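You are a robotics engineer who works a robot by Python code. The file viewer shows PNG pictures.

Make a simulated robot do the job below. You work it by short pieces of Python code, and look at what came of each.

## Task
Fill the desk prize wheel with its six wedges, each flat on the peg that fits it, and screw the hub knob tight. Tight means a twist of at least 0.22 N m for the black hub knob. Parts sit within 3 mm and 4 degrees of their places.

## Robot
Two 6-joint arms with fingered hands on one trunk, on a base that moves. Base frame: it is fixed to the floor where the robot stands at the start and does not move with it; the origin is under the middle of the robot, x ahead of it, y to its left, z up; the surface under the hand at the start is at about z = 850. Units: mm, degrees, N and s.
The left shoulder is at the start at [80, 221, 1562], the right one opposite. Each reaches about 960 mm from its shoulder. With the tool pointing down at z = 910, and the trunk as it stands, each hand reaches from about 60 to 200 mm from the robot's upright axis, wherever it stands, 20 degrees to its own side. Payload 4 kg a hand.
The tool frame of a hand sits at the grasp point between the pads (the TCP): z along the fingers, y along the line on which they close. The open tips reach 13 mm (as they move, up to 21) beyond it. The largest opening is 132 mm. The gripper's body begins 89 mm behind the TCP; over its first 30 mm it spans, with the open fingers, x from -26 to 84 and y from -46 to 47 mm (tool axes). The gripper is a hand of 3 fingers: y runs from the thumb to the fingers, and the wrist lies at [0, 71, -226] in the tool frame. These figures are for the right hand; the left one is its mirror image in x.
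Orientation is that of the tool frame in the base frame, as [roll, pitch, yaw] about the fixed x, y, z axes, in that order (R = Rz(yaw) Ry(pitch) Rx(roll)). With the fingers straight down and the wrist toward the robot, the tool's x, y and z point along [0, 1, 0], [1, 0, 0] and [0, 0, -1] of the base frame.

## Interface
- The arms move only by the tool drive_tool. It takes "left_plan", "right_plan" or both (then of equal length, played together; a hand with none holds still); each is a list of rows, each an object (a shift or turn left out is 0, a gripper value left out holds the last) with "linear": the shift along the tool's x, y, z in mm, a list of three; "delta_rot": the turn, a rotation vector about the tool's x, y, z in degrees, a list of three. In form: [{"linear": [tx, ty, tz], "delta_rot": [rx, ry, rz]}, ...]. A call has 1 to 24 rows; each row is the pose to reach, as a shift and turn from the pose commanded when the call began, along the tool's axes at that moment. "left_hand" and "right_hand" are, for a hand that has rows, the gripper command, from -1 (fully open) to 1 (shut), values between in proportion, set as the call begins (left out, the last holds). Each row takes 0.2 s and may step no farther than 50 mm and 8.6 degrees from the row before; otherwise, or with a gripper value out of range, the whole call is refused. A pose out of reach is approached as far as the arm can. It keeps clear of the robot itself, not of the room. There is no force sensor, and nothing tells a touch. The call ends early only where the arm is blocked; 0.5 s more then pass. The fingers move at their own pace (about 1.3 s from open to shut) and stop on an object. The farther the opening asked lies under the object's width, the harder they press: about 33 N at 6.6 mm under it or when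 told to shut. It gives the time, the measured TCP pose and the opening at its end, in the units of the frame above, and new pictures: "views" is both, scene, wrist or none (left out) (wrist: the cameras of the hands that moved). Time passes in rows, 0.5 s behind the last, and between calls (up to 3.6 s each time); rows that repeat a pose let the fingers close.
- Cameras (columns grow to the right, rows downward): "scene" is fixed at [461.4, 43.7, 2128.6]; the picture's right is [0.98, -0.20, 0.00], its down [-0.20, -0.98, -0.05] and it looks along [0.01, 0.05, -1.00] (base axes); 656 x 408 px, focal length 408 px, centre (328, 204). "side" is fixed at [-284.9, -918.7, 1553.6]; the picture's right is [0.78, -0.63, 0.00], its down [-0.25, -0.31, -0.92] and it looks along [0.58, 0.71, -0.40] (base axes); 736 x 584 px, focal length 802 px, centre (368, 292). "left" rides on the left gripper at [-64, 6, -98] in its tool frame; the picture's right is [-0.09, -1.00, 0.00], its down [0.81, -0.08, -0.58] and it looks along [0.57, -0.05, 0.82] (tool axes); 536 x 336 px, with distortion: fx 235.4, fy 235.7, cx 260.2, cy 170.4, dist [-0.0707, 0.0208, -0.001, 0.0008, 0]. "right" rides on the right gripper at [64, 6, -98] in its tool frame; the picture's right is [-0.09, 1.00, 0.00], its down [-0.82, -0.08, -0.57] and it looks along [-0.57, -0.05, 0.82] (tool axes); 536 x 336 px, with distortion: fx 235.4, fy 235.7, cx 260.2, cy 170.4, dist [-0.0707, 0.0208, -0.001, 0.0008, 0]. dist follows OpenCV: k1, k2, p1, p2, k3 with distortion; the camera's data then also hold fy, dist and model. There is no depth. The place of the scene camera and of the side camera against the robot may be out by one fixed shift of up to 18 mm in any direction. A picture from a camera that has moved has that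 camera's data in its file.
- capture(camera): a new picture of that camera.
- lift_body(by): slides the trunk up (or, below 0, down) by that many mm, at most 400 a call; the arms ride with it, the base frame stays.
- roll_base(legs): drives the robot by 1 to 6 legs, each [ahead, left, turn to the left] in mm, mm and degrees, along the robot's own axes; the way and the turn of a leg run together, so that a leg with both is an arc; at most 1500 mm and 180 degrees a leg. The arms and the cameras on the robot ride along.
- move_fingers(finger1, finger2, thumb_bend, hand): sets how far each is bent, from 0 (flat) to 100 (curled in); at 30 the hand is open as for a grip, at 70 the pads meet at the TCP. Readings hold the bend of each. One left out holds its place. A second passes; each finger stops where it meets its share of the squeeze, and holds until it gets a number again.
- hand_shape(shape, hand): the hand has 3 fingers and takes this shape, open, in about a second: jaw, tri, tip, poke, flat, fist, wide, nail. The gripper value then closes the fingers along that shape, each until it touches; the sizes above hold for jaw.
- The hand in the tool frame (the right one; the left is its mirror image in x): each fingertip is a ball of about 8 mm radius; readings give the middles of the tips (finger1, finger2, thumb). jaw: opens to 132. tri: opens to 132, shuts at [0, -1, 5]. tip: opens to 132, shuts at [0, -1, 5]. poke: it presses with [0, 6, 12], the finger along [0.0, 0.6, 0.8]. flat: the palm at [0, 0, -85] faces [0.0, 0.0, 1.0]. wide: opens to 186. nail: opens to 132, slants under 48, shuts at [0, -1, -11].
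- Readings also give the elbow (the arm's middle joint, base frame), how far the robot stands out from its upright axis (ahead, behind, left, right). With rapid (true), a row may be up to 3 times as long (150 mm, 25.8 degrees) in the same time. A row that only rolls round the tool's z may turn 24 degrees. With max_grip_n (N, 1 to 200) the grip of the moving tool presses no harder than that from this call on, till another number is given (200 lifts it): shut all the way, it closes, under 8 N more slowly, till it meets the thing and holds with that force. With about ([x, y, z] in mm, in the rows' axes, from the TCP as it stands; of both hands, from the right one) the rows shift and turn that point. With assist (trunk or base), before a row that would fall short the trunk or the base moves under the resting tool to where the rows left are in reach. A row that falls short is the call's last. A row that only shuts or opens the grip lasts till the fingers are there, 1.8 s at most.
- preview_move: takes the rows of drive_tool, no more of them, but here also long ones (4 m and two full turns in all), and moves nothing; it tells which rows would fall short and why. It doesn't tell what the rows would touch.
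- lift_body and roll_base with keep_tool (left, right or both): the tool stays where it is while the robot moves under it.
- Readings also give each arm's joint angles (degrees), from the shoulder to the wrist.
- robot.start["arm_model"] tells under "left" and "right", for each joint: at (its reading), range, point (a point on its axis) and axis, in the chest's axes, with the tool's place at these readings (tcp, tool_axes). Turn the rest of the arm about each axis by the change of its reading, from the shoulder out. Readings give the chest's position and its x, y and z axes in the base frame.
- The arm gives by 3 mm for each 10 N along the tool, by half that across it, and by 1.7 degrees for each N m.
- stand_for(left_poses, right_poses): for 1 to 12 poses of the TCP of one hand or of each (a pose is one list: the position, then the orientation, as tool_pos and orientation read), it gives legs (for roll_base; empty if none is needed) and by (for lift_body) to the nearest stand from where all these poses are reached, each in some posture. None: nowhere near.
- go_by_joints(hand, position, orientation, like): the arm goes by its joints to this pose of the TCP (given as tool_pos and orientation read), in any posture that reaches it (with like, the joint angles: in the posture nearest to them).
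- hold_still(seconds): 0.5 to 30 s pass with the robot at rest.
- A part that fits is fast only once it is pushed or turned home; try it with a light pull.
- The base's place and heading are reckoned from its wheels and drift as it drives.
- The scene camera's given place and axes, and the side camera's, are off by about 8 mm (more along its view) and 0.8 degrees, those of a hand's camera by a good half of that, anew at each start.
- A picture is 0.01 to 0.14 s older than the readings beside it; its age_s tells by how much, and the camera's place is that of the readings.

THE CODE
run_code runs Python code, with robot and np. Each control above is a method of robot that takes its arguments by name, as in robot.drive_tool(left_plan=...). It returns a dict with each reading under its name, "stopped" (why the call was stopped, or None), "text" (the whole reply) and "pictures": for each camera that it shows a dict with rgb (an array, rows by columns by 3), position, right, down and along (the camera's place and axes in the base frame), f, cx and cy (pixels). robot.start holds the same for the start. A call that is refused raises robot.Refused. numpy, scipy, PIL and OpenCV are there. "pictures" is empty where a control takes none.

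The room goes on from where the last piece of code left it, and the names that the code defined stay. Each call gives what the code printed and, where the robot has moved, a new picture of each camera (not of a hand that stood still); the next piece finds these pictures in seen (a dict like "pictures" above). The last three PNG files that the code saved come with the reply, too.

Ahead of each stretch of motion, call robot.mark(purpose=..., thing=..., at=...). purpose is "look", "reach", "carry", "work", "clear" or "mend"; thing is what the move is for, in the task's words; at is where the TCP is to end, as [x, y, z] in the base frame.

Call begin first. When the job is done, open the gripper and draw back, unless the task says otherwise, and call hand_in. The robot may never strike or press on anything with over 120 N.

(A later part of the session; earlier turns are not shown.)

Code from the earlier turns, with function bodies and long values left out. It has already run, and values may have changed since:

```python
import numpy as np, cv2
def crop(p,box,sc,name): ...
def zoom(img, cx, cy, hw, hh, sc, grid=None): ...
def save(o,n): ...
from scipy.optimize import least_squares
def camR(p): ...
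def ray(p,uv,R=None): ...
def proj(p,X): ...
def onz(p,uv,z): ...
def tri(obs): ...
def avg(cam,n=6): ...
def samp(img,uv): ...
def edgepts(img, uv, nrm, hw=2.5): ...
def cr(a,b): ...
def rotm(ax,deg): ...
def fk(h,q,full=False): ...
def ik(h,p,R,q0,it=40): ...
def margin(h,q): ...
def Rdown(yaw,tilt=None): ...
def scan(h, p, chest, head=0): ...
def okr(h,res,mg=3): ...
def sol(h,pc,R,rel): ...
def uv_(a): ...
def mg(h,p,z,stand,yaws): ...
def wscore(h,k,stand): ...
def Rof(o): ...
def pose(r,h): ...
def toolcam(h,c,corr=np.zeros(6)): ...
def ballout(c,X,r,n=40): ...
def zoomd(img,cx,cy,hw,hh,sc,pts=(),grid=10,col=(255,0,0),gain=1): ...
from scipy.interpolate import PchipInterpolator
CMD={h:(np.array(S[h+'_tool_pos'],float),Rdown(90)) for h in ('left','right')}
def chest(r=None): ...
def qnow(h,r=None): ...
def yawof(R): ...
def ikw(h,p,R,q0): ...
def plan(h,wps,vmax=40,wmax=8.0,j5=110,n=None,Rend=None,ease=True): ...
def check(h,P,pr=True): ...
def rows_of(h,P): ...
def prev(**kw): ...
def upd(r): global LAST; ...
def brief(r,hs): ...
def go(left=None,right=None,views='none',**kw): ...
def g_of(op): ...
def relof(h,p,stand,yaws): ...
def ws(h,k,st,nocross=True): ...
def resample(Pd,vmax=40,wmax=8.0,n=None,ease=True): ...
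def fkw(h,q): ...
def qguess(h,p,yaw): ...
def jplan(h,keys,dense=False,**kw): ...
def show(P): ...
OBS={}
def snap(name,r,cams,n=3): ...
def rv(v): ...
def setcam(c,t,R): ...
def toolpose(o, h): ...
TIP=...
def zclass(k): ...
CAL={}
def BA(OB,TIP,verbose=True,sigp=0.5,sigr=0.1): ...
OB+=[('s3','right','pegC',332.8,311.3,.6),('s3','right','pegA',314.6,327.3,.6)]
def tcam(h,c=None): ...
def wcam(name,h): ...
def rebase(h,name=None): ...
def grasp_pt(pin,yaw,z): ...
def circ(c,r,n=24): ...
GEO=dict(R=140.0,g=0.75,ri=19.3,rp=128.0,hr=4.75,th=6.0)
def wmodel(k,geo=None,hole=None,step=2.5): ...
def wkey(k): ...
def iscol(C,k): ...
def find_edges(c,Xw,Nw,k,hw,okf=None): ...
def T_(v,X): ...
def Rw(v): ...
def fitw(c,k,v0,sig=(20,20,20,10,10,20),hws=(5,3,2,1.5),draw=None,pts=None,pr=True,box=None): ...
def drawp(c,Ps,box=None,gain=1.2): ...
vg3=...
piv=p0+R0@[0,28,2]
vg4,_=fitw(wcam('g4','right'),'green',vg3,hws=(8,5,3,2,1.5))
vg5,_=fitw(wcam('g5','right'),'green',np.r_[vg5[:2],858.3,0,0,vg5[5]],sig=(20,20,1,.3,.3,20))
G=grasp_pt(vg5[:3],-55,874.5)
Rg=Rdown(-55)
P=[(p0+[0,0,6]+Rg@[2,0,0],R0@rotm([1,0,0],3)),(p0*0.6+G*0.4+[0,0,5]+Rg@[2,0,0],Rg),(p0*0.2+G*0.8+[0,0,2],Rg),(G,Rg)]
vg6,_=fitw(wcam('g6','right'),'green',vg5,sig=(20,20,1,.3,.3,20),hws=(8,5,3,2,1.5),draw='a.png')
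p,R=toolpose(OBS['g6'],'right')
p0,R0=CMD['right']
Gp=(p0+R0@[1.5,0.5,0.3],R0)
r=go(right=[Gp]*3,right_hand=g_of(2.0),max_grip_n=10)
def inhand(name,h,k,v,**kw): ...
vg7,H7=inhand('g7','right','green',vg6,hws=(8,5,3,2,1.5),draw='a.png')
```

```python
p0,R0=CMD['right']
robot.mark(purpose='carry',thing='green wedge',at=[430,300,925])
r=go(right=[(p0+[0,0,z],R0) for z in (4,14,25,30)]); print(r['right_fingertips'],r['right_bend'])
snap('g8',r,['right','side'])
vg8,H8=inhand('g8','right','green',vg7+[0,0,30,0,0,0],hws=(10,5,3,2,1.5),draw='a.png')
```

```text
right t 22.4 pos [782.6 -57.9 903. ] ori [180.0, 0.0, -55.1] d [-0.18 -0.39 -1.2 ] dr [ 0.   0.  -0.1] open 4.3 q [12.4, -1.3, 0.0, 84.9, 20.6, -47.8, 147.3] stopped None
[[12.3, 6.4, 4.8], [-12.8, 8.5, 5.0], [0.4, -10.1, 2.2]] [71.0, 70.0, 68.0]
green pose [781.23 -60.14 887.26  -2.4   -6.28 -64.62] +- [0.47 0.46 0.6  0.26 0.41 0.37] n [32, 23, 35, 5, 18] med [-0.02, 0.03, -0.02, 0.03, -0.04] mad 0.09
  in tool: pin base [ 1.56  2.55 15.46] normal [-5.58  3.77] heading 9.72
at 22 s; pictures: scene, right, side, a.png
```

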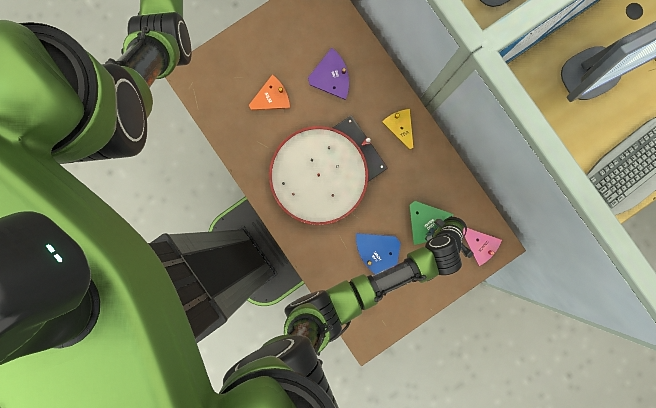

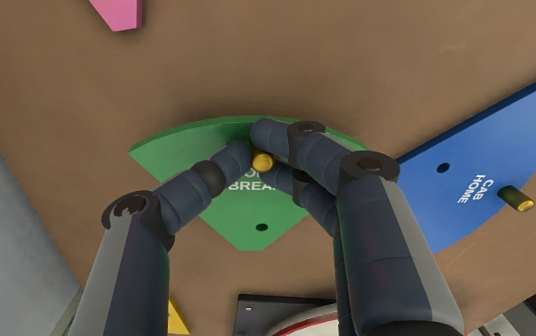

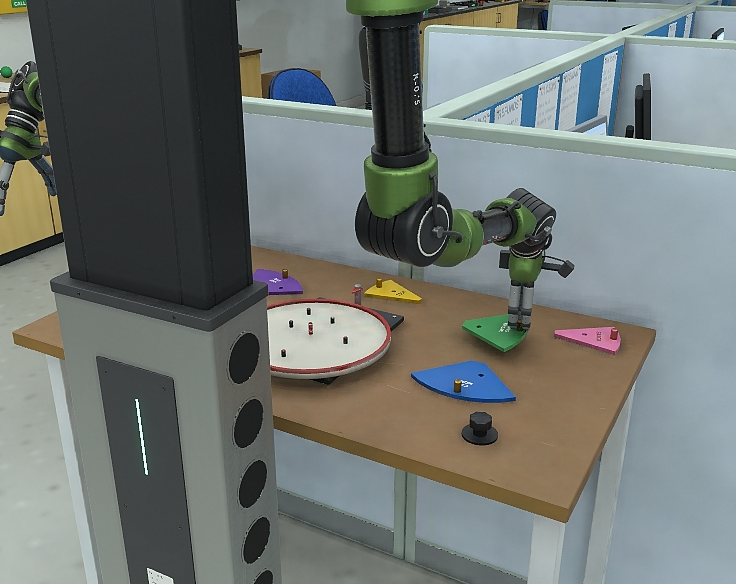

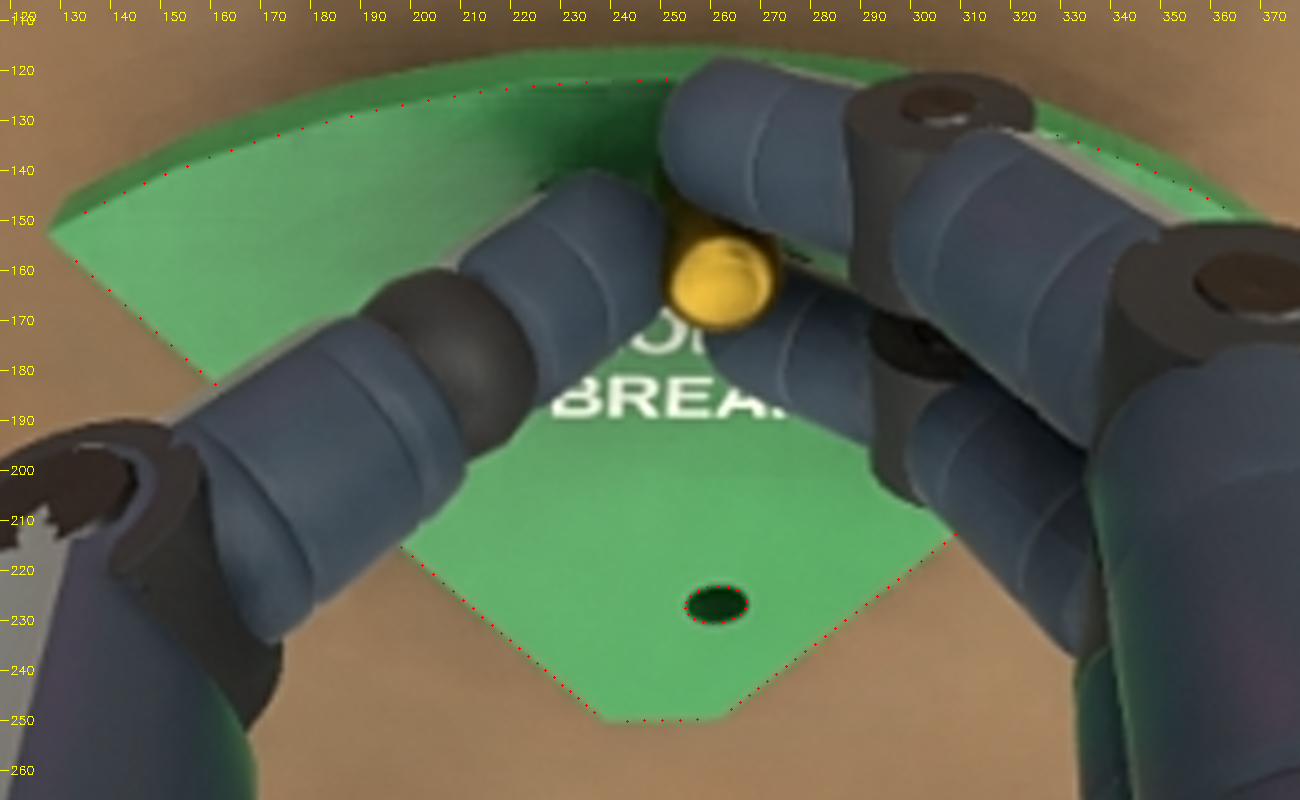

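```python
r=robot.hold_still(seconds=1.0); upd(r); brief(r,['right']); print(r['right_fingertips'],r['right_bend'])
snap('g9',r,['right'])
vg9,H9=inhand('g9','right','green',vg8,hws=(5,3,2,1.5))
print(np.abs(OBS['g9']['right']['rgb']-OBS['g8']['right']['rgb']).mean())
```

```text
right t 23.4 pos [782.9 -58.  903.4] ori [180.0, 0.0, -55.1] d [ 0.12 -0.49 -0.8 ] dr [ 0.   0.  -0.1] open 4.3 q [12.4, -1.2, 0.0, 84.9, 20.6, -47.9, 147.3] stopped None
[[12.3, 6.4, 4.8], [-12.8, 8.5, 5.0], [0.4, -10.1, 2.2]] [71.0, 70.0, 68.0]
green pose [781.57 -60.22 887.55  -2.37  -6.26 -64.59] +- [0.47 0.46 0.63 0.27 0.41 0.37] n [32, 23, 34, 5, 18] med [-0.03, 0.01, -0.03, 0.08, -0.06] mad 0.08
  in tool: pin base [ 1.58  2.5  15.52] normal [-5.55  3.78] heading 9.69
7.1465907
at 23 s; pictures: scene, side
```

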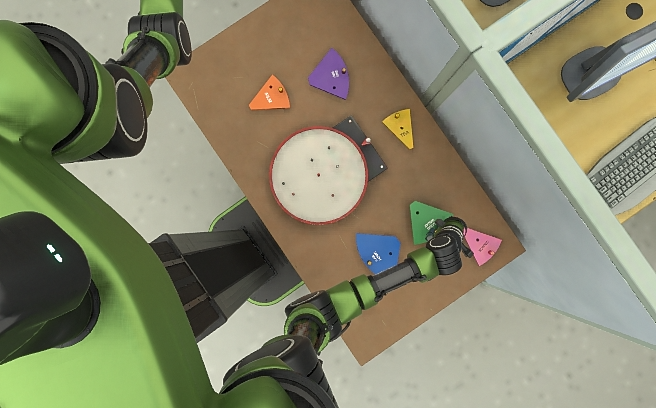

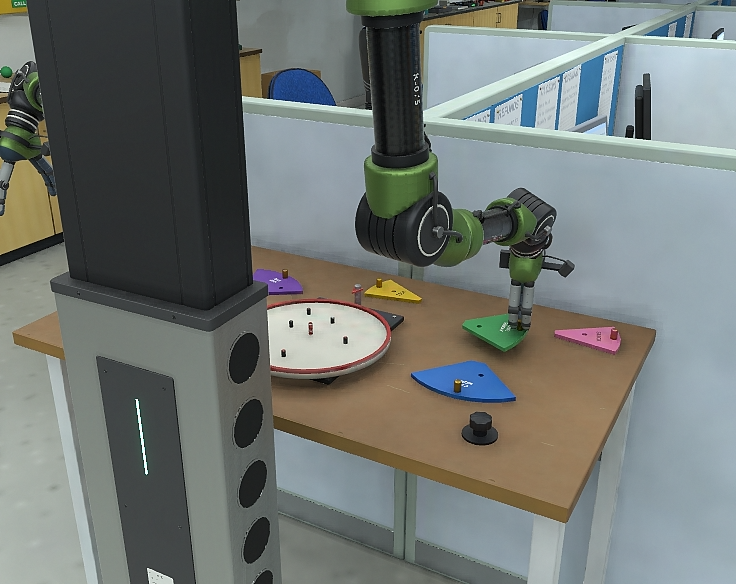

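```python
WC=CAL['P']['hub'][:2].copy()
for k in 'ABCDEF':
    v=CAL['P']['peg'+k][:2]-WC; print(k,'r %.1f a %.1f'%(np.linalg.norm(v),np.degrees(np.arctan2(v[1],v[0]))))
def tool_for(v,H):
    R=Rw(v)@H[1].T; return v[:3]-R@H[0],R
def wtarget(mid,ztop,C=None,out=0): 
    C=WC if C is None else C; return np.r_[C+(GEO['rp']+out)*uv_(mid),ztop,0,0,mid]
img=OBS['g9']['right']['rgb']; hsv=cv2.cvtColor(img/255,cv2.COLOR_RGB2HSV)
occ=iscol(img,'green')|((hsv[...,2]<0.42)&((hsv[...,1]<0.22)|((hsv[...,0]>150)&(hsv[...,0]<270))))
occ[:,400:][:140]=False; occ[290:,200:330]=False
occ=cv2.dilate(cv2.morphologyEx(occ.astype(np.uint8),cv2.MORPH_CLOSE,np.ones((9,9))),np.ones((3,3)))>0
def camat(h,p,R):
    t=tcam(h); return setcam(t,p+R@t['position'],R@camR(t))
tiles=[]
for out,z,da in [(0,925,0),(60,925,0),(100,925,0),(60,925,-25),(90,925,-15),(0,900,0)]:
    v=wtarget(110.5+da,z,out=out); p,R=tool_for(v,H9); c=camat('right',p,R)
    q,e=ikw('right',p,R,qguess('right',p,yawof(R))); print(out,z,da,p,yawof(R),q,e)
    o=np.where(occ[...,None],[70,70,70],[200,200,200]).astype(np.uint8).copy()
    for k in ['hub']+['peg'+a for a in 'ABCDEF']:
        u=proj(c,CAL['P'][k]); cv2.circle(o,tuple(int(a) for a in u),3,(255,0,0),-1); cv2.putText(o,k[-1],(int(u[0])+4,int(u[1])),0,0.5,(0,0,255))
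    for u in proj(c,circ(np.r_[WC,886],141,90)): cv2.circle(o,tuple(int(a) for a in u),1,(255,0,0),-1)
    tiles.append(o)
save(np.vstack([np.hstack(tiles[:3]),np.hstack(tiles[3:])]),'a.png')
```

```text
A r 89.7 a 57.5
B r 50.7 a 101.8
C r 62.7 a 13.3
D r 74.4 a -66.7
E r 94.7 a -155.3
F r 108.5 a -178.8
0 925 0 [425.73 299.06 940.4 ] 119.80522154145146 [ -55.68   25.15   56.86   24.94 -109.17   53.77] 0.012858121981493161
60 925 0 [404.72 355.26 940.4 ] 119.80522154145146 [-58.77  38.94  33.29  25.27 -99.02  52.29] 0.00013273212624238136
100 925 0 [390.71 392.73 940.4 ] 119.80522154145146 [-60.53  45.44  22.97  25.17 -94.86  52.08] 19.476816172495067
60 925 -25 [484.82 368.04 940.4 ] 94.80522154145144 [-49.39  46.67  18.38  31.4  -85.82  61.72] 0.0018240000096832426
90 925 -15 [449.29 397.01 940.4 ] 104.80522154145144 [-54.06  46.13  21.9   28.5  -90.84  59.02] 23.73582393933676
0 900 0 [425.73 299.06 915.4 ] 119.80522154145146 [ -55.69   26.83   49.81   24.27 -104.28   51.43] 0.017779778613619113
at 23 s; pictures: a.png
```

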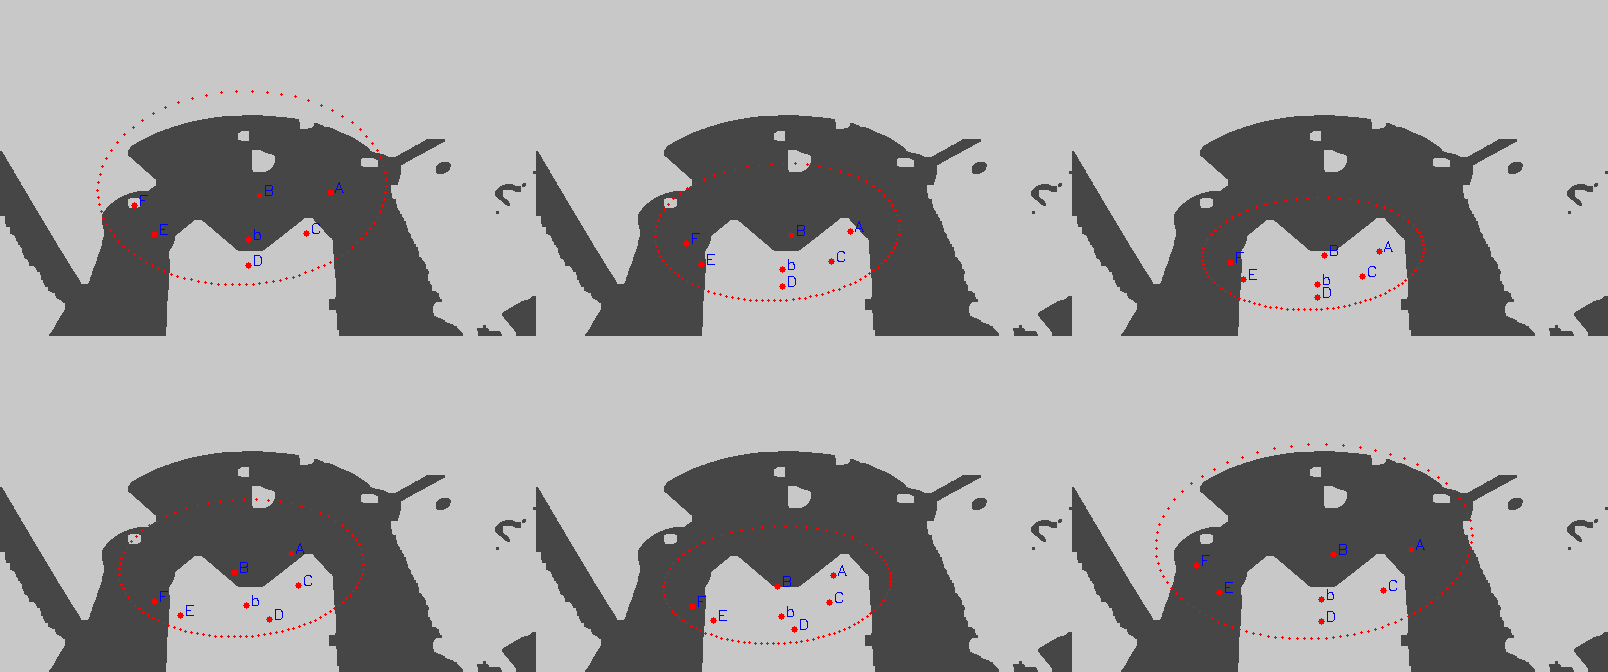

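```python
def wnow(h,H):
    p,R=CMD[h]; Rr=R@H[1]; n=Rr[:,2]; ax=np.cross([0,0,1.],n); s=np.linalg.norm(ax)
    t=np.degrees(ax/max(s,1e-9)*np.arcsin(s)); return np.r_[p+R@H[0],t[:2],yawof(rv(t).T@Rr)]
def wplan(h,H,keys,dense=False,vmax=40,wmax=8.0,**kw):
    W=np.vstack([wnow(h,H),keys]); W[0,5]+=360*np.round((W[1,5]-W[0,5])/360)
    seg=np.maximum(np.linalg.norm(np.diff(W[:,:3],axis=0),axis=1)/vmax,np.abs(np.diff(W[:,5]))/wmax)
    s=np.r_[0,np.cumsum(np.maximum(seg,0.3)**0.8)]; f=PchipInterpolator(s,W)
    Pd=[tool_for(v,H) for v in f(np.linspace(0,s[-1],200))]
    return Pd if dense else resample(Pd,vmax,wmax,**kw)
rebase('right','g9')
Pd=wplan('right',H9,[[765,-20,922,0,0,-48],[640,175,932,0,0,25],[505,280,928,0,0,85],wtarget(110,918)],dense=True)
P=resample(Pd); show(P); Q=check('right',P)
tiles=[]
for i in (10,12,14,16,18,20):
    p,R=P[i]; c=camat('right',p,R)
    o=np.where(occ[...,None],[70,70,70],[200,200,200]).astype(np.uint8).copy()
    for k in ['hub']+['peg'+a for a in 'ABCDEF']:
        u=proj(c,CAL['P'][k]); cv2.circle(o,tuple(int(a) for a in u),3,(255,0,0),-1); cv2.putText(o,k[-1],(int(u[0])+4,int(u[1])),0,0.5,(0,0,255))
    for u in proj(c,circ(np.r_[WC,886],141,90)): cv2.circle(o,tuple(int(a) for a in u),1,(255,0,0),-1)
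    tiles.append(o)
save(np.vstack([np.hstack(tiles[:3]),np.hstack(tiles[3:])]),'a.png')
```

```text
780,-48,913 y-51 t2 | 773,-32,930 y-44 t5 | 765,-13,937 y-37 t6 | 754,7,940 y-29 t6 | 742,29,942 y-21 t6 | 729,51,943 y-13 t6 | 715,74,944 y-6 t6 | 701,95,945 y1 t6 | 687,117,946 y9 t6 | 672,137,946 y17 t6 | 656,156,947 y24 t6 | 641,174,947 y32 t6 | 625,190,947 y40 t6 | 609,205,947 y48 t6 | 592,220,946 y55 t6 | 575,234,946 y63 t6 | 558,248,945 y71 t6 | 539,260,945 y79 t6 | 520,271,944 y86 t6 | 500,279,943 y94 t6 | 479,287,941 y102 t6 | 456,293,938 y110 t6 | 435,298,934 y116 t6 | 426,299,933 y119 t6
right 24 rows; qmin [ -56.    0.   55.   22. -108.   53.] qmax [ 12.  26.  87.  37. -53. 146.] err 0.0 tilt 6.7 end [ -56.   26.   55.   25. -108.   53.] dq [3. 2. 2. 3. 8. 5.]
at 23 s; pictures: a.png
```

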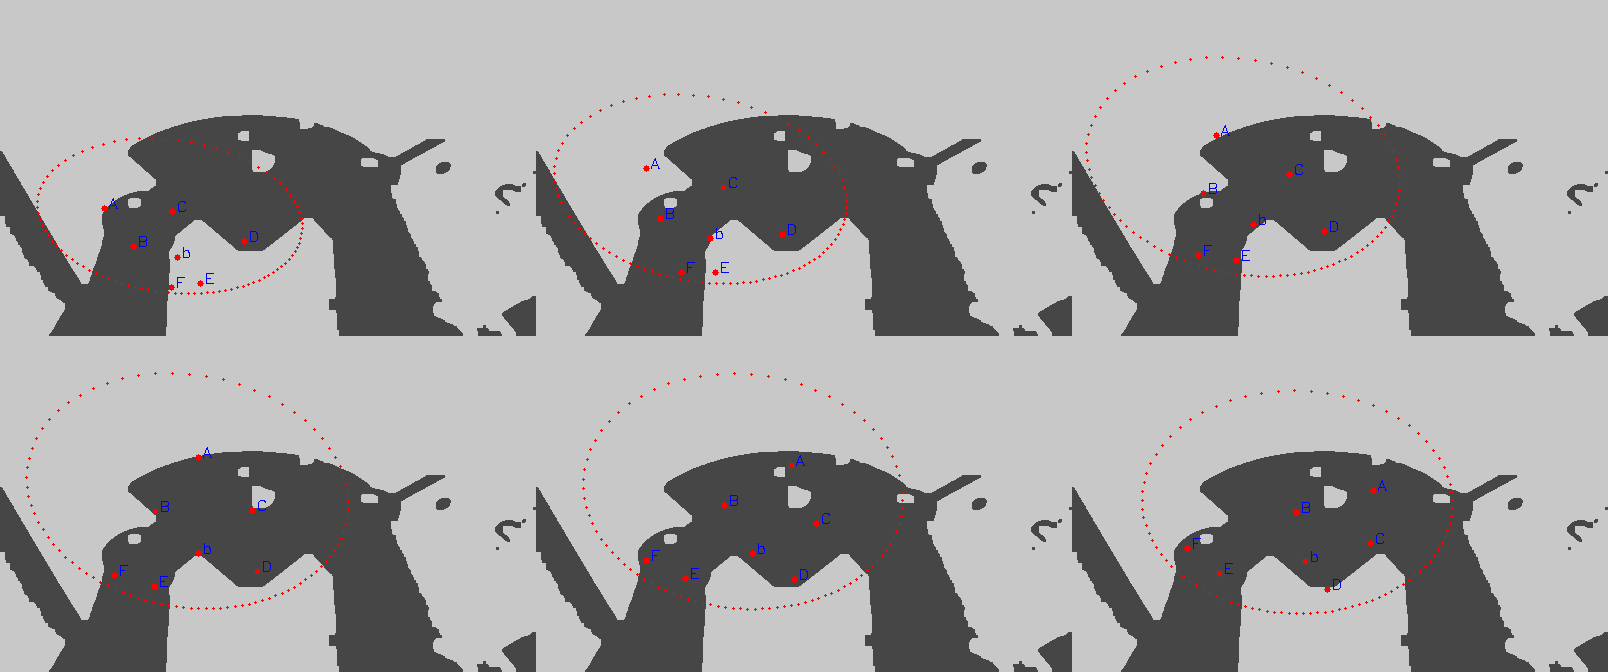

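```python
DT=cv2.distanceTransform((~occ).astype(np.uint8),cv2.DIST_L2,3)
def vis(c,X):
    u=proj(c,X); 
    return DT[int(u[1]),int(u[0])] if 2<u[0]<533 and 2<u[1]<333 else 0
best=[]
for x in range(520,640,8):
  for y in range(170,280,8):
    for hd_ in range(30,80,4):
        if abs((x-783)*0.707+(y+58)*0.707)>75: continue
        p,R=tool_for(np.array([x,y,936,0,0,hd_]),H9); c=camat('right',p,R)
        s={k:min(vis(c,CAL['P'][k]),vis(c,np.r_[CAL['P'][k][:2],880])) for k in ['hub']+['peg'+a for a in 'ABCDEF']}
        best.append((min(s['pegB'],8)*2+sum(min(v,6) for v in s.values()),x,y,hd_,{k[-1]:round(float(v)) for k,v in s.items()}))
best.sort(key=lambda a:-a[0])
for b in best[:8]: print(b)
```

```text
(np.float32(49.1708), 584, 170, 62, {'b': 4, 'A': 133, 'B': 71, 'C': 21, 'D': 0, 'E': 14, 'F': 5})
(np.float32(48.7386), 576, 170, 62, {'b': 3, 'A': 134, 'B': 76, 'C': 23, 'D': 0, 'E': 11, 'F': 11})
(np.float32(47.3693), 576, 178, 66, {'b': 1, 'A': 126, 'B': 74, 'C': 16, 'D': 0, 'E': 16, 'F': 7})
(np.float32(46.955), 576, 178, 70, {'b': 9, 'A': 135, 'B': 87, 'C': 20, 'D': 0, 'E': 31, 'F': 1})
(np.float32(46.955), 600, 170, 58, {'b': 9, 'A': 115, 'B': 53, 'C': 11, 'D': 0, 'E': 9, 'F': 1})
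(np.float32(46.0), 520, 170, 74, {'b': 8, 'A': 0, 'B': 103, 'C': 49, 'D': 0, 'E': 16, 'F': 49})
(np.float32(46.0), 520, 170, 78, {'b': 13, 'A': 0, 'B': 111, 'C': 48, 'D': 0, 'E': 20, 'F': 48})
(np.float32(46.0), 528, 170, 74, {'b': 9, 'A': 0, 'B': 105, 'C': 45, 'D': 0, 'E': 25, 'F': 41})
at 23 s; pictures: none, as the robot has not moved
```

```python
P=wplan('right',H9,[[755,-28,926,0,0,-42],[584,170,934,0,0,63]]); show(P); check('right',P)
r=robot.preview_move(right_plan=rows_of('right',P[:24])); print(r['text'])
if 'every row is in reach' in r['text']:
    r=go(right=P); print(r['right_fingertips'],r['right_bend'])
    snap('g10',r,['right','scene'])
    vg10,H10=inhand('g10','right','green',wnow('right',H9),hws=(6,4,3,2,1.5))
    c=wcam('g10','right')
    save(drawp(c,[proj(c,CAL['P'][k]) for k in ['hub']+['peg'+a for a in 'ABCDEF']],box=(0,0,400,336),gain=1),'a.png')
```

```text
778,-52,912 y-51 t1 | 771,-42,928 y-44 t4 | 762,-31,939 y-36 t6 | 751,-19,942 y-29 t6 | 741,-6,943 y-21 t6 | 729,6,944 y-13 t6 | 717,19,945 y-6 t6 | 705,33,946 y1 t6 | 692,47,947 y9 t6 | 679,61,947 y16 t6 | 666,76,948 y24 t6 | 653,91,948 y32 t6 | 639,106,948 y40 t6 | 625,121,949 y47 t6 | 611,136,949 y55 t6 | 597,152,949 y63 t6 | 585,165,949 y69 t6 | 580,170,949 y72 t6
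right 18 rows; qmin [ -28.   -0.   80.   22. -107.   76.] qmax [ 12.  10.  89.  37. -53. 145.] err 0.0 tilt 6.7 end [ -28.   10.   80.   33. -107.   76.] dq [3. 1. 2. 4. 8. 5.]
every row is in reach
right fingertips at the last pose, as now bent (base frame): [[590.0, 179.0, 944.0], [585.0, 155.0, 947.0], [571.0, 172.0, 946.0]]
right t 27.4 pos [582.4 169.9 950.8] ori [176.3, 5.8, 72.2] d [ 1.78 -1.09  1.4 ] dr [-0.2   0.17 -0.12] open 4.2 q [-27.7, 9.3, 0.0, 80.8, 33.2, -106.7, 75.9] stopped None
[[12.3, 6.4, 4.8], [-12.8, 8.5, 5.0], [0.4, -10.1, 2.2]] [71.0, 70.0, 68.0]
green pose [581.22 173.32 936.09  -1.86  -3.67  65.77] +- [0.75 0.34 0.65 0.4  0.43 0.46] n [32, 23, 28, 5, 8] med [-0.01, 0.02, -0.04, -0.03, -0.05] mad 0.10
  in tool: pin base [ 4.17 -2.68 14.53] normal [-5.14 -0.38] heading 6.87
at 27 s; pictures: scene, right, side, a.png
```

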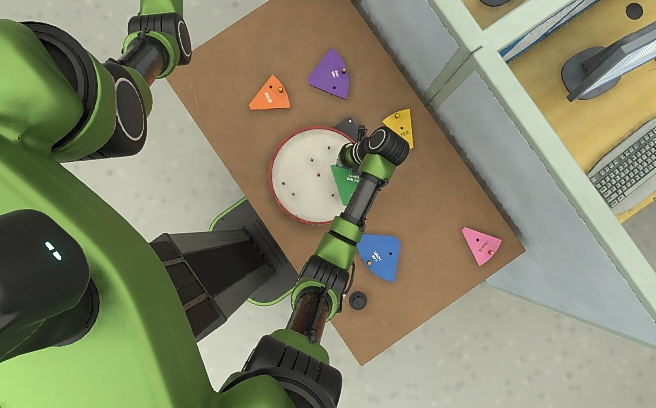

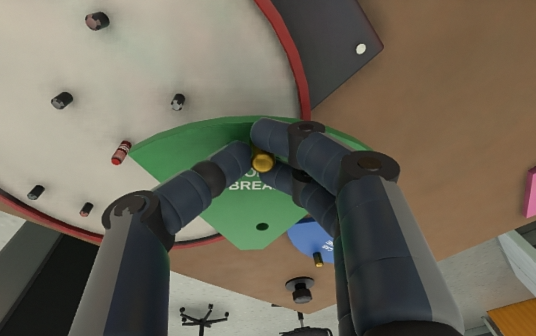

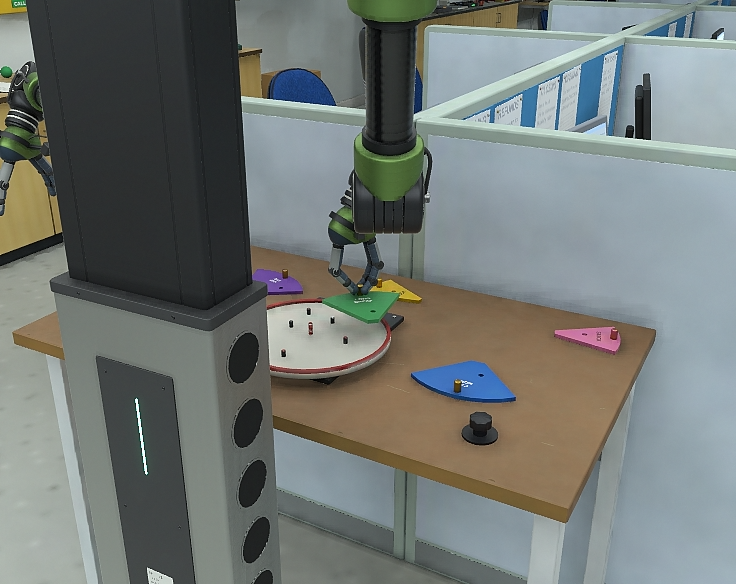

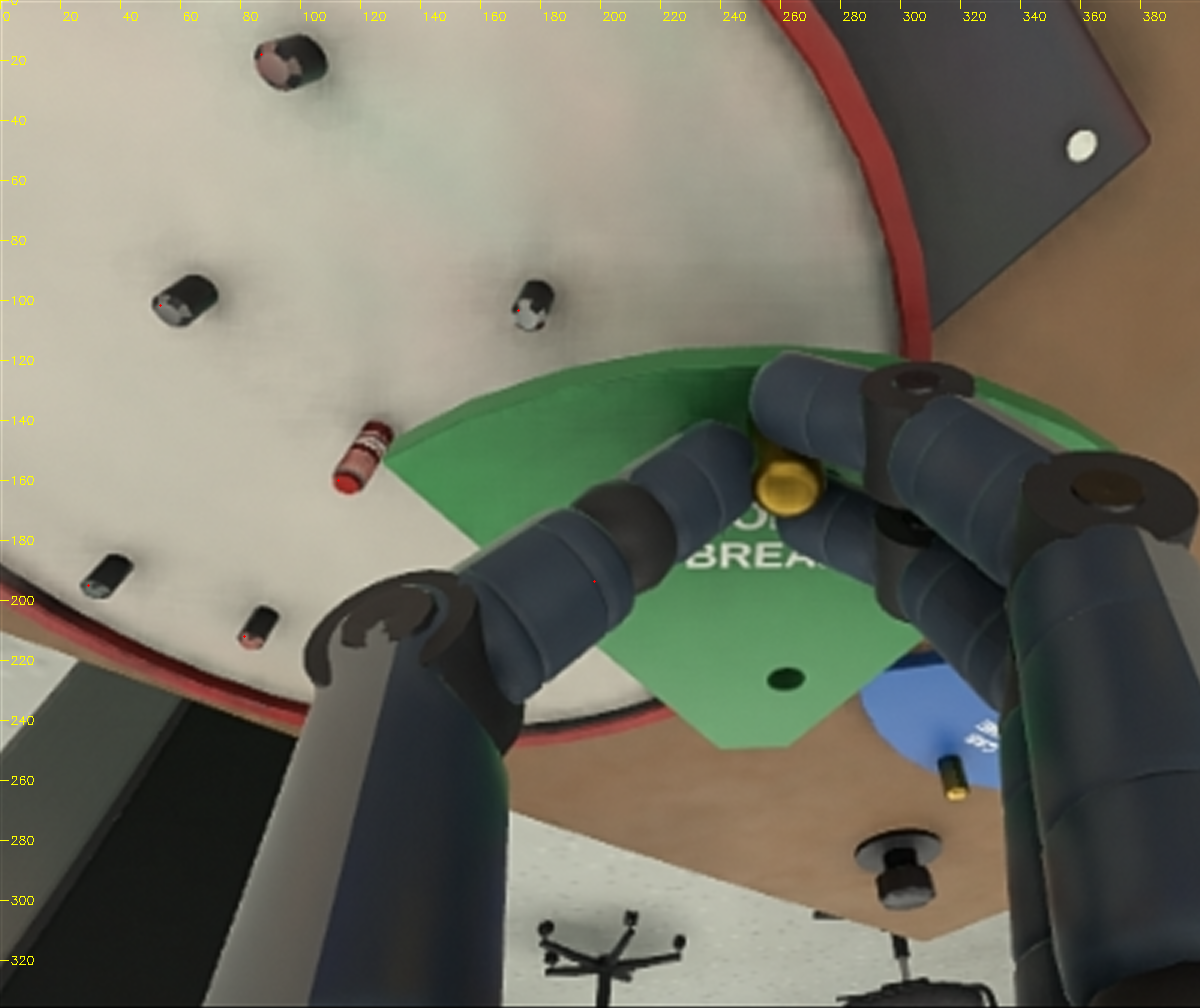

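```python
def v_of(p,Rr):
    n=Rr[:,2]; ax=np.cross([0,0,1.],n); s=np.linalg.norm(ax)
    t=np.degrees(ax/max(s,1e-9)*np.arcsin(s)); return np.r_[p,t[:2],yawof(rv(t).T@Rr)]
def tpose(name,h): return CAL['tp'].get((name,h)) or toolpose(OBS[name],h)
def inhand2(name,h,k,H,**kw):
    p,R=tpose(name,h); return inhand(name,h,k,v_of(p+R@H[0],R@H[1]),**kw)
vg10,H10=inhand2('g10','right','green',H9,hws=(4,3,2,1.5))
c=wcam('g10','right')
T=[zoomd(c,*u,18,18,12,grid=5) for u in [(97,21),(62,100),(178,102),(121,152),(36,192),(86,209)]]
save(np.vstack([np.hstack(T[:3]),np.hstack(T[3:])]),'a.png')
save(np.hstack([zoomd(c,300,275,40,40,8),zoomd(c,350,50,40,40,8)]),'b.png')
```

```text
green pose [585.46 168.8  935.41   0.43   0.67  63.18] +- [0.69 0.22 0.68 0.41 0.33 0.42] n [31, 22, 29, 5, 18] med [-0.01, -0.01, -0.0, 0.11, 0.11] mad 0.09
  in tool: pin base [ 1.24  2.65 15.86] normal [-6.    4.43] heading 9.47
at 27 s; pictures: a.png, b.png
```

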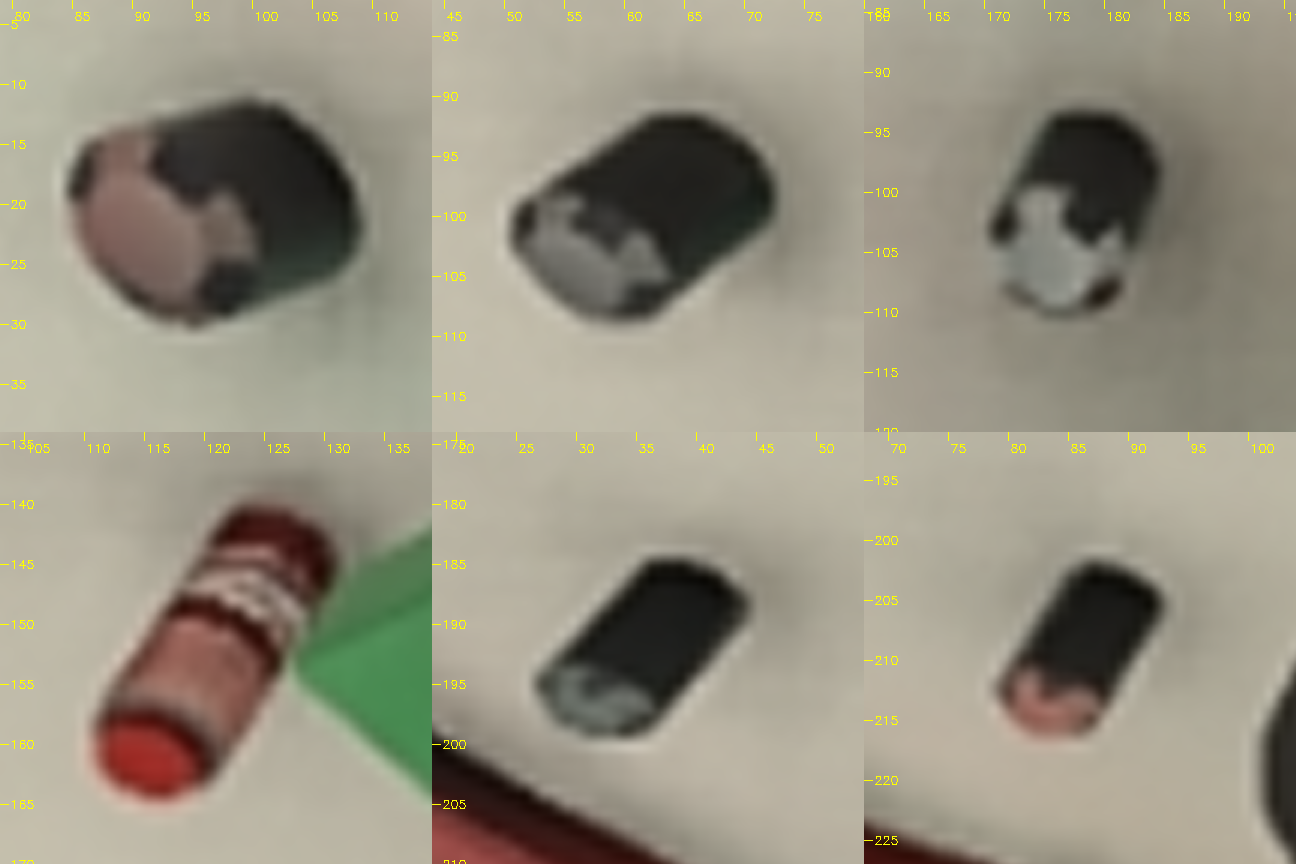

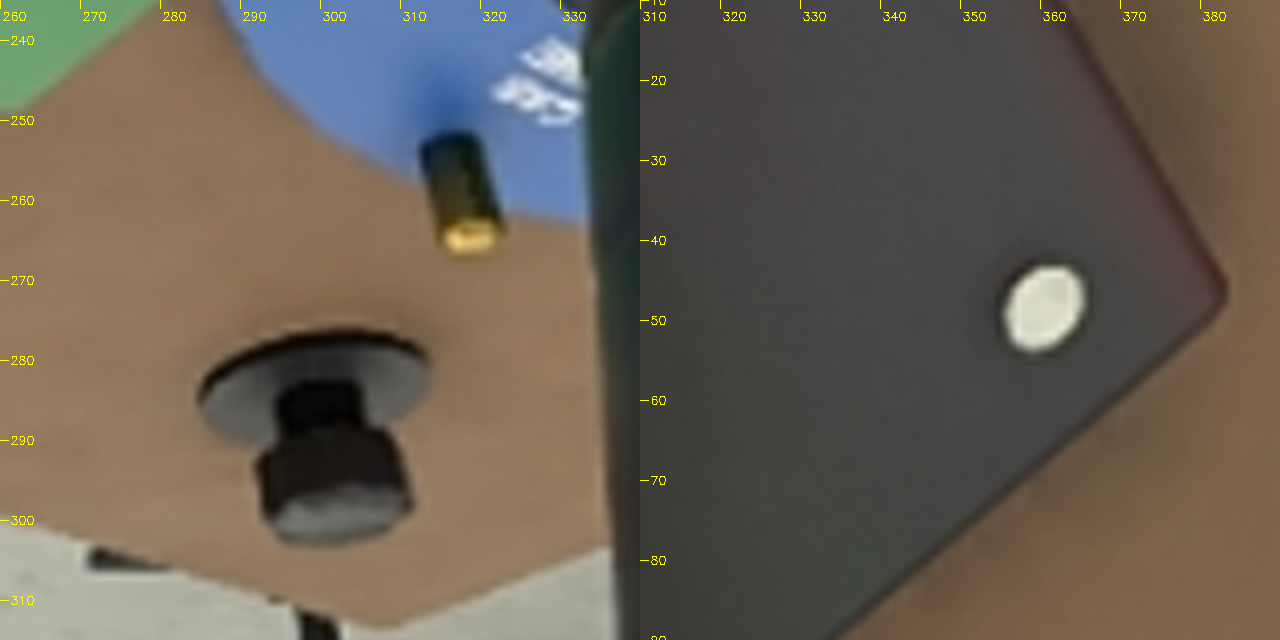

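```python
for k,u in dict(pegA=(90.8,22.5),pegB=(56.7,104),pegC=(175.8,106),hub=(115.3,161.3),pegF=(31.5,196.8),pegE=(83.5,214.2),screw=(360.4,48.5),bl_pin=(318.8,264.4),knob=(302.6,299.3)).items(): OB.append(('g10','right',k,*u,0.5))
for k,u in dict(gr_pin=(263.3,160.6),gr_hole=(261.2,234.0),gr_c2=(133.5,144.8)).items(): OB.append(('g1','right',k,*u,0.5))
BA(OB,TIP,sigp=0.7)
WC=CAL['P']['hub'][:2].copy()
for k in 'ABCDEF':
    v=CAL['P']['peg'+k][:2]-WC; print(k,'r %.1f a %.1f'%(np.linalg.norm(v),np.degrees(np.arctan2(v[1],v[0]))))
c=wcam('g10','right')
print(onz(c,[(100.8,19.3),(65.8,97.3),(179.3,97.7),(125.7,145)],880))
print(np.linalg.norm(np.diff(onz(c,[(174,97),(184.6,98.6)],880),axis=0)))
for z in (880,886): print(z,np.linalg.norm(onz(c,[(254,0),(270,0),(283,60),(293,60),(297,110),(301,110),(310,110)],z)[:,:2]-WC,axis=1))
save(np.hstack([zoomd(c,290,60,35,60,8),zoomd(c,50,215,50,60,8)]),'a.png')
```

```text
scene [  4.93  -2.88 -10.52  -0.29   0.08  -0.66] +- [5.84 5.56 5.4  0.26 0.28 0.17]
side [ 0.22 -1.03  3.91 -0.07 -0.01  0.16] +- [5.18 5.15 5.1  0.07 0.09 0.17]
shift [ 6.92 -5.29 -6.55] +- [5.48 5.25 5.24]
right [-0.8   2.22 -3.23 -0.04  0.   -0.23] +- [0.43 0.48 0.59 0.1  0.11 0.16]
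left [ 3.41  5.01  2.44 -0.06  0.07  0.36] +- [0.89 1.23 0.84 0.37 0.39 0.34]
odo [-2.03 -0.36  0.26] +- [1.23 1.98 0.19]
Zhub [903.62] +- [0.88]
Zknob [881.6] +- [0.86]
Zpeg [892.36] +- [0.72]
Zpin [877.29] +- [0.7]
Zptr [912.48] +- [0.89]
Zscrew [864.47] +- [0.8]
Ztop [858.83] +- [0.72]
cost 30.32984835904538 290
big [('s3', 'right', 'tip2', [0.8, 1.2]), ('s3', 'right', 'tip0', [-0.3, -1.1]), ('s3', 'right', 'tip1', [1.2, 1.2]), ('s0', 'right', 'tip0', [1.1, -0.3]), ('s0', 'right', 'tip1', [-2.0, 0.4]), ('s0', 'left', 'tip0', [0.0, -1.9]), ('s0', 'left', 'tip1', [0.3, 1.3]), ('s1', 'side', 'tip0', [0.2, -0.9])]
bl_pin [ 570.16 -110.34  877.29] [0.83 0.75]
gr_pin [797.36 -40.82 877.29] [0.6 0.6]
hub [474.7  179.69 903.62] [1.06 0.9 ]
knob [ 514.02 -216.5   881.6 ] [1.11 1.15]
or_pin [414.84 464.83 877.29] [1.77 1.83]
pi_pin [ 937.75 -157.48  877.29] [1.42 1.24]
pu_pin [617.62 483.69 877.29] [1.64 1.8 ]
ye_pin [748.31 312.22 877.29] [1.05 1.29]
A r 88.7 a 57.6
B r 50.3 a 101.7
C r 62.4 a 12.8
D r 74.4 a -67.0
E r 95.2 a -154.9
F r 108.4 a -178.6
[[522.01 254.52 880.  ]
 [463.41 228.83 880.  ]
 [536.   194.04 880.  ]
 [472.96 178.84 880.  ]]
7.471618956052015
880 [142.01 149.08 138.84 144.95 140.03 143.11 150.1 ]
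886 [142.05 148.84 138.67 144.52 139.12 142.08 148.78]
at 27 s; pictures: a.png
```

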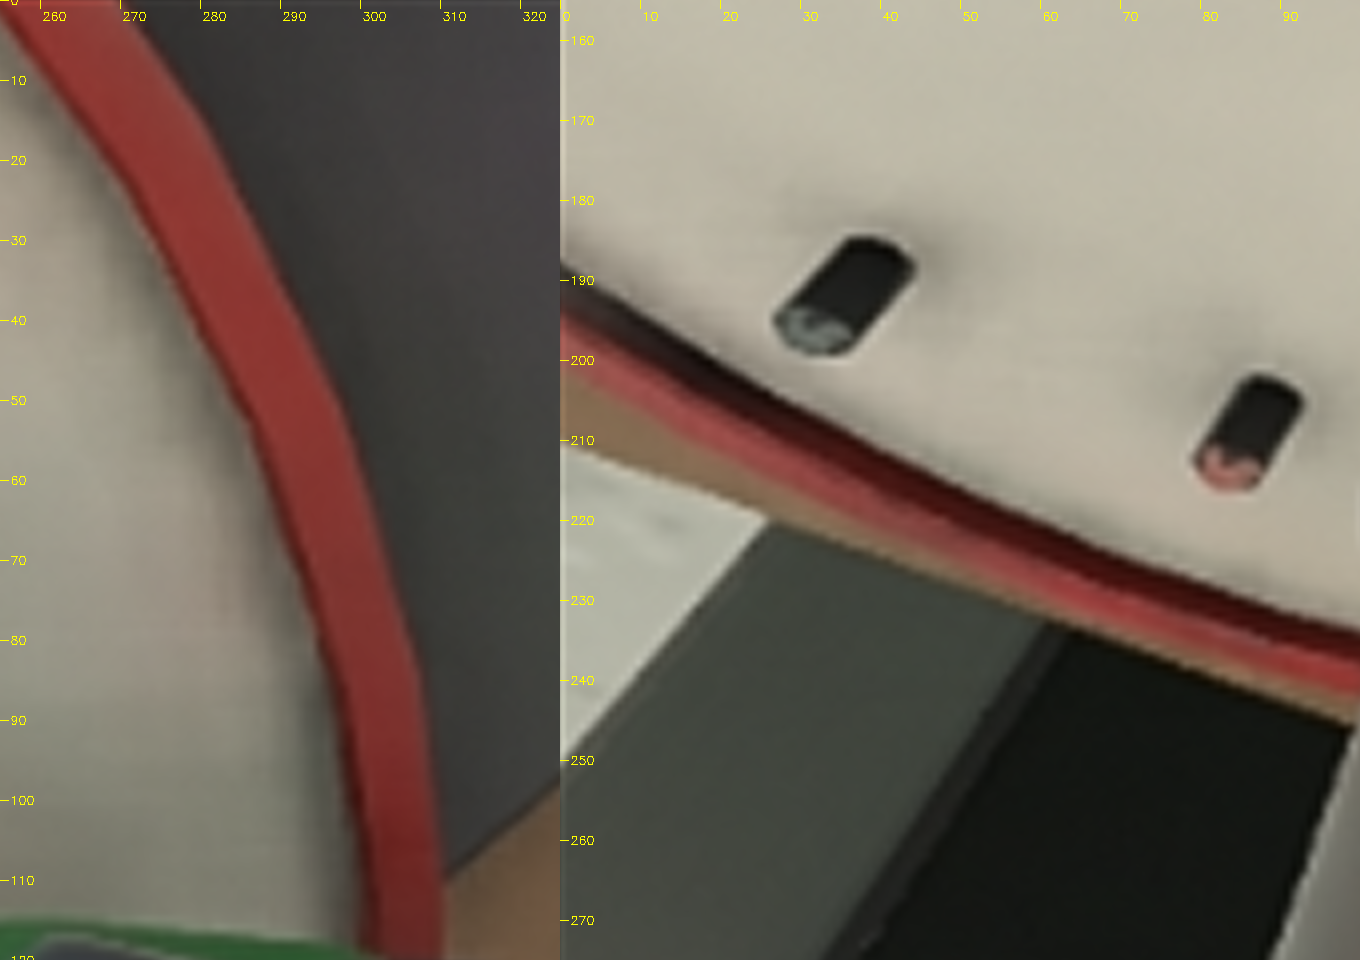

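```python
PEG={k:np.array([np.linalg.norm(CAL['P']['peg'+k][:2]-WC),np.degrees(np.arctan2(*(CAL['P']['peg'+k][:2]-WC)[::-1]))]) for k in 'ABCDEF'}
WG=dict(pr=3.75,ph=12.0,sr=3.9,sh=23.5,Ri=142.0,Ro=148.5,rh=5.0)
def isfloor(C):
    C=np.asarray(C); return C.max()>95 and (C.max()-C.min())/C.max()<0.27
def isred(C):
    C=np.asarray(C); return C[0]>1.45*max(C[1],C[2]) and abs(C[1]-C[2])<0.2*C[0]
def wh_samples(c,w,names,rim=True,z0={}):
    """list of (name, kind, phi, zfrac) on silhouettes; w=(cx,cy,zfloor,tx,ty,turn)"""
    cam=(c['position']-w[:3])@Rw(w); Sx=[]
    for k in names:
        ctr=np.zeros(2) if k=='S' else PEG[k][0]*uv_(PEG[k][1]); d=cam[:2]-ctr; a=np.degrees(np.arctan2(d[1],d[0])); da=np.degrees(np.arccos(min(1,3.8/np.linalg.norm(d))))
        if k not in z0:
            for f in np.linspace(-0.8,0.8,9): Sx.append((k,'base',a+f*da,0))
        for s in(1,-1):
            for zf in np.linspace(0.1+z0.get(k,0),0.8,6 if k!='S' else 9): Sx.append((k,'side',a+s*da,zf))
        for f in np.linspace(-45,45,5): Sx.append((k,'top',a+180+f,1))
    if rim:
        for a in np.arange(0,360,2.5):
            inner=(cam[:2]@uv_(a))<WG['Ri']
            Sx.append(('rim','in',a,0 if inner else 1))
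            if (cam[:2]@uv_(a))<WG['Ro']: Sx.append(('rim','out',a,1))
    return Sx
def wh_pts(Sx,w,peg=None,g=None):
    peg=peg or PEG; g=g or WG; X=np.zeros((len(Sx),3)); ph=np.radians([s[2] for s in Sx]); U=np.c_[np.cos(ph),np.sin(ph)]
    ct={k:v[0]*uv_(v[1]) for k,v in peg.items()}; ct['S']=ct['rim']=np.zeros(2)
    for i,(k,kind,_,zf) in enumerate(Sx):
        if k=='rim': r=g['Ri'] if kind=='in' else g['Ro']; z=zf*g['rh']
        else:
            r,h=(g['sr'],g['sh']) if k=='S' else (g['pr'],g['ph']); z=zf*h
            if kind=='top': r-=0.8
        X[i,:2]=ct[k]+r*U[i]; X[i,2]=z
    return X@Rw(w).T+w[:3],np.c_[U,np.zeros(len(U))]@Rw(w).T
def wh_edges(c,Sx,w,hw,mask=None,okpeg=None):
    X,N=wh_pts(Sx,w); uv=proj(c,X); up=Rw(w)[:,2]
    Tn=np.array([up if s[1]=='side' else np.cross(up,n) for s,n in zip(Sx,N)])
    tn=proj(c,X+0.3*Tn)-uv; n=np.c_[tn[:,1],-tn[:,0]]; n/=np.linalg.norm(n,axis=1,keepdims=True)
    n*=np.sign(((proj(c,X+0.3*N)-uv)*n).sum(1))[:,None]
    t=np.arange(-hw-2.4,hw+2.41,0.2); C=samp(c['rgb'],np.clip(uv[:,None]+t[None,:,None]*n[:,None],-5,1000))
    H,W=c['rgb'].shape[:2]; cz=(X-c['position'])@camR(c)
    ok=(uv[:,0]>3)&(uv[:,0]<W-4)&(uv[:,1]>3)&(uv[:,1]<H-4)&(cz[:,2]>0.5*np.linalg.norm(cz[:,:2],axis=1))
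    g=np.linalg.norm(C[:,5:]-C[:,:-5],axis=-1); tt=(t[5:]+t[:-5])/2; off=np.zeros(len(uv))
    for i in np.where(ok)[0]:
        if mask is not None and mask[int(round(uv[i,1])),int(round(uv[i,0]))]: ok[i]=False; continue
        gi=g[i]; m=np.abs(tt)<=hw; k,kind=Sx[i][:2]; pk=[]
        for j in np.where(m)[0]:
            if gi[j]>=gi[j-1] and gi[j]>=gi[j+1] and gi[j]>22:
                a_,b_=C[i,max(0,j-6)],C[i,min(len(t)-1,j+11)]
                if k=='rim': good=(isfloor(a_) and b_.sum()<0.8*a_.sum() and b_[0]>1.1*b_[2]) if kind=='in' else (isred(a_) and not isred(b_))
                else: good=(okpeg or isfloor)(b_) and a_.sum()<0.8*b_.sum()
                if good: pk.append(j)
        if not pk: ok[i]=False; continue
        j=max(pk,key=lambda j:gi[j]); a=j;b=j
        while a>0 and gi[a-1]>0.7*gi[j] and gi[a-1]<=gi[a]: a-=1
        while b<len(gi)-1 and gi[b+1]>0.7*gi[j] and gi[b+1]<=gi[b]: b+=1
        ww=gi[a:b+1]-0.7*gi[j]; off[i]=(tt[a:b+1]*ww).sum()/ww.sum()
    return [s for s,o in zip(Sx,ok) if o],(uv+off[:,None]*n)[ok],n[ok]
def fitwheel(c,w0,names,sig=(5,5,1,.25,.25,2),hws=(4,3,2,1.5),mask=None,draw=None,rim=True,z0={},pr=True,box=None,okpeg=None):
    w=np.array(w0,float); w0=w.copy()
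    for hw in hws:
        Sx,E,n=wh_edges(c,wh_samples(c,w,names,rim,z0),w,hw,mask,okpeg)
        sg=np.array([0.5 if s[0]=='rim' else 0.3 for s in Sx])
        s=least_squares(lambda w:np.r_[((proj(c,wh_pts(Sx,w)[0])-E)*n).sum(1)/sg,2*(w-w0)/sig],w,loss='cauchy',f_scale=max(1,hw/1.5)); w=s.x
    e=s.fun[:-6]*sg; sd=2*np.sqrt(np.diag(np.linalg.pinv(s.jac.T@s.jac)))
    if pr: print('wheel',w,'+-',sd,{k:(int(sum(x[0]==k for x in Sx)),round(float(np.median(np.abs(e[[x[0]==k for x in Sx]]))),2)) for k in sorted({x[0] for x in Sx})})
    if draw: save(drawp(c,[proj(c,wh_pts(Sx,w)[0])],box,gain=1),draw)
    return w,(Sx,E,n)
def wheel_model(views):
    """views: list of (camera, w, edge data); refits geometry with the first view's height held"""
    ks='ABCDEF'; gk=list(WG); x0=np.r_[np.concatenate([PEG[k] for k in ks]),[WG[k] for k in gk],np.concatenate([v[1] for v in views])]
    sg=np.r_[np.concatenate([[1.0,57/PEG[k][0]] for k in ks]),np.ones(len(gk))*1.5,np.tile([3,3,0.7,.2,.2,1],len(views))]
    def un(x): return {k:x[2*i:2*i+2] for i,k in enumerate(ks)},dict(zip(gk,x[12:12+len(gk)])),x[12+len(gk):].reshape(-1,6)
    def f(x):
        pg,g,ws=un(x); r=[2*(x-x0)/sg]
        for (c,_,(Sx,E,n)),w in zip(views,ws): r.append(((proj(c,wh_pts(Sx,w,pg,g)[0])-E)*n).sum(1)/np.array([0.5 if s[0]=='rim' else 0.3 for s in Sx]))
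        return np.concatenate(r)
    s=least_squares(f,x0,loss='soft_l1'); pg,g,ws=un(s.x); PEG.update(pg); WG.update(g); print({k:v.round(2).tolist() for k,v in PEG.items()},{k:round(float(v),2) for k,v in WG.items()},ws); return ws
c=wcam('g10','right'); w=np.r_[WC,880.3,0,0,0]
for it in range(2):
    w,D=fitwheel(c,w,'ABCEFS',mask=occ); w=wheel_model([(c,w,D)])[0]
w10,D10=fitwheel(c,w,'ABCEFS',mask=occ,draw='a.png')
```

```text
wheel [474.81 179.82 880.37   0.     0.08  -0.04] +- [0.18 0.08 0.28 0.17 0.15 0.07] {'A': (25, 0.63), 'B': (26, 0.28), 'C': (18, 0.23), 'E': (26, 0.24), 'F': (25, 0.13), 'S': (28, 0.14), 'rim': (46, 0.37)}
{'A': [88.87, 57.19], 'B': [50.22, 101.1], 'C': [62.95, 13.12], 'D': [74.37, -66.96], 'E': [95.32, -154.9], 'F': [108.23, -178.49]} {'pr': 3.87, 'ph': 12.69, 'sr': 3.87, 'sh': 22.95, 'Ri': 141.97, 'Ro': 149.01, 'rh': 5.46} [[474.57 179.74 880.58   0.12  -0.07  -0.16]]
wheel [474.57 179.74 880.58   0.15  -0.07  -0.17] +- [0.12 0.06 0.18 0.14 0.11 0.05] {'A': (26, 0.11), 'B': (26, 0.09), 'C': (18, 0.15), 'E': (26, 0.11), 'F': (24, 0.08), 'S': (27, 0.13), 'rim': (44, 0.18)}
{'A': [89.05, 57.11], 'B': [50.25, 100.87], 'C': [63.13, 13.23], 'D': [74.37, -66.96], 'E': [95.31, -154.87], 'F': [108.16, -178.46]} {'pr': 3.87, 'ph': 12.66, 'sr': 3.89, 'sh': 22.7, 'Ri': 142.03, 'Ro': 149.09, 'rh': 5.59} [[474.46 179.69 880.65   0.22  -0.12  -0.21]]
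wheel [474.46 179.68 880.65   0.23  -0.12  -0.21] +- [0.12 0.06 0.18 0.13 0.1  0.05] {'A': (26, 0.12), 'B': (26, 0.08), 'C': (19, 0.14), 'E': (26, 0.12), 'F': (24, 0.08), 'S': (28, 0.1), 'rim': (44, 0.18)}
at 27 s; pictures: a.png
```

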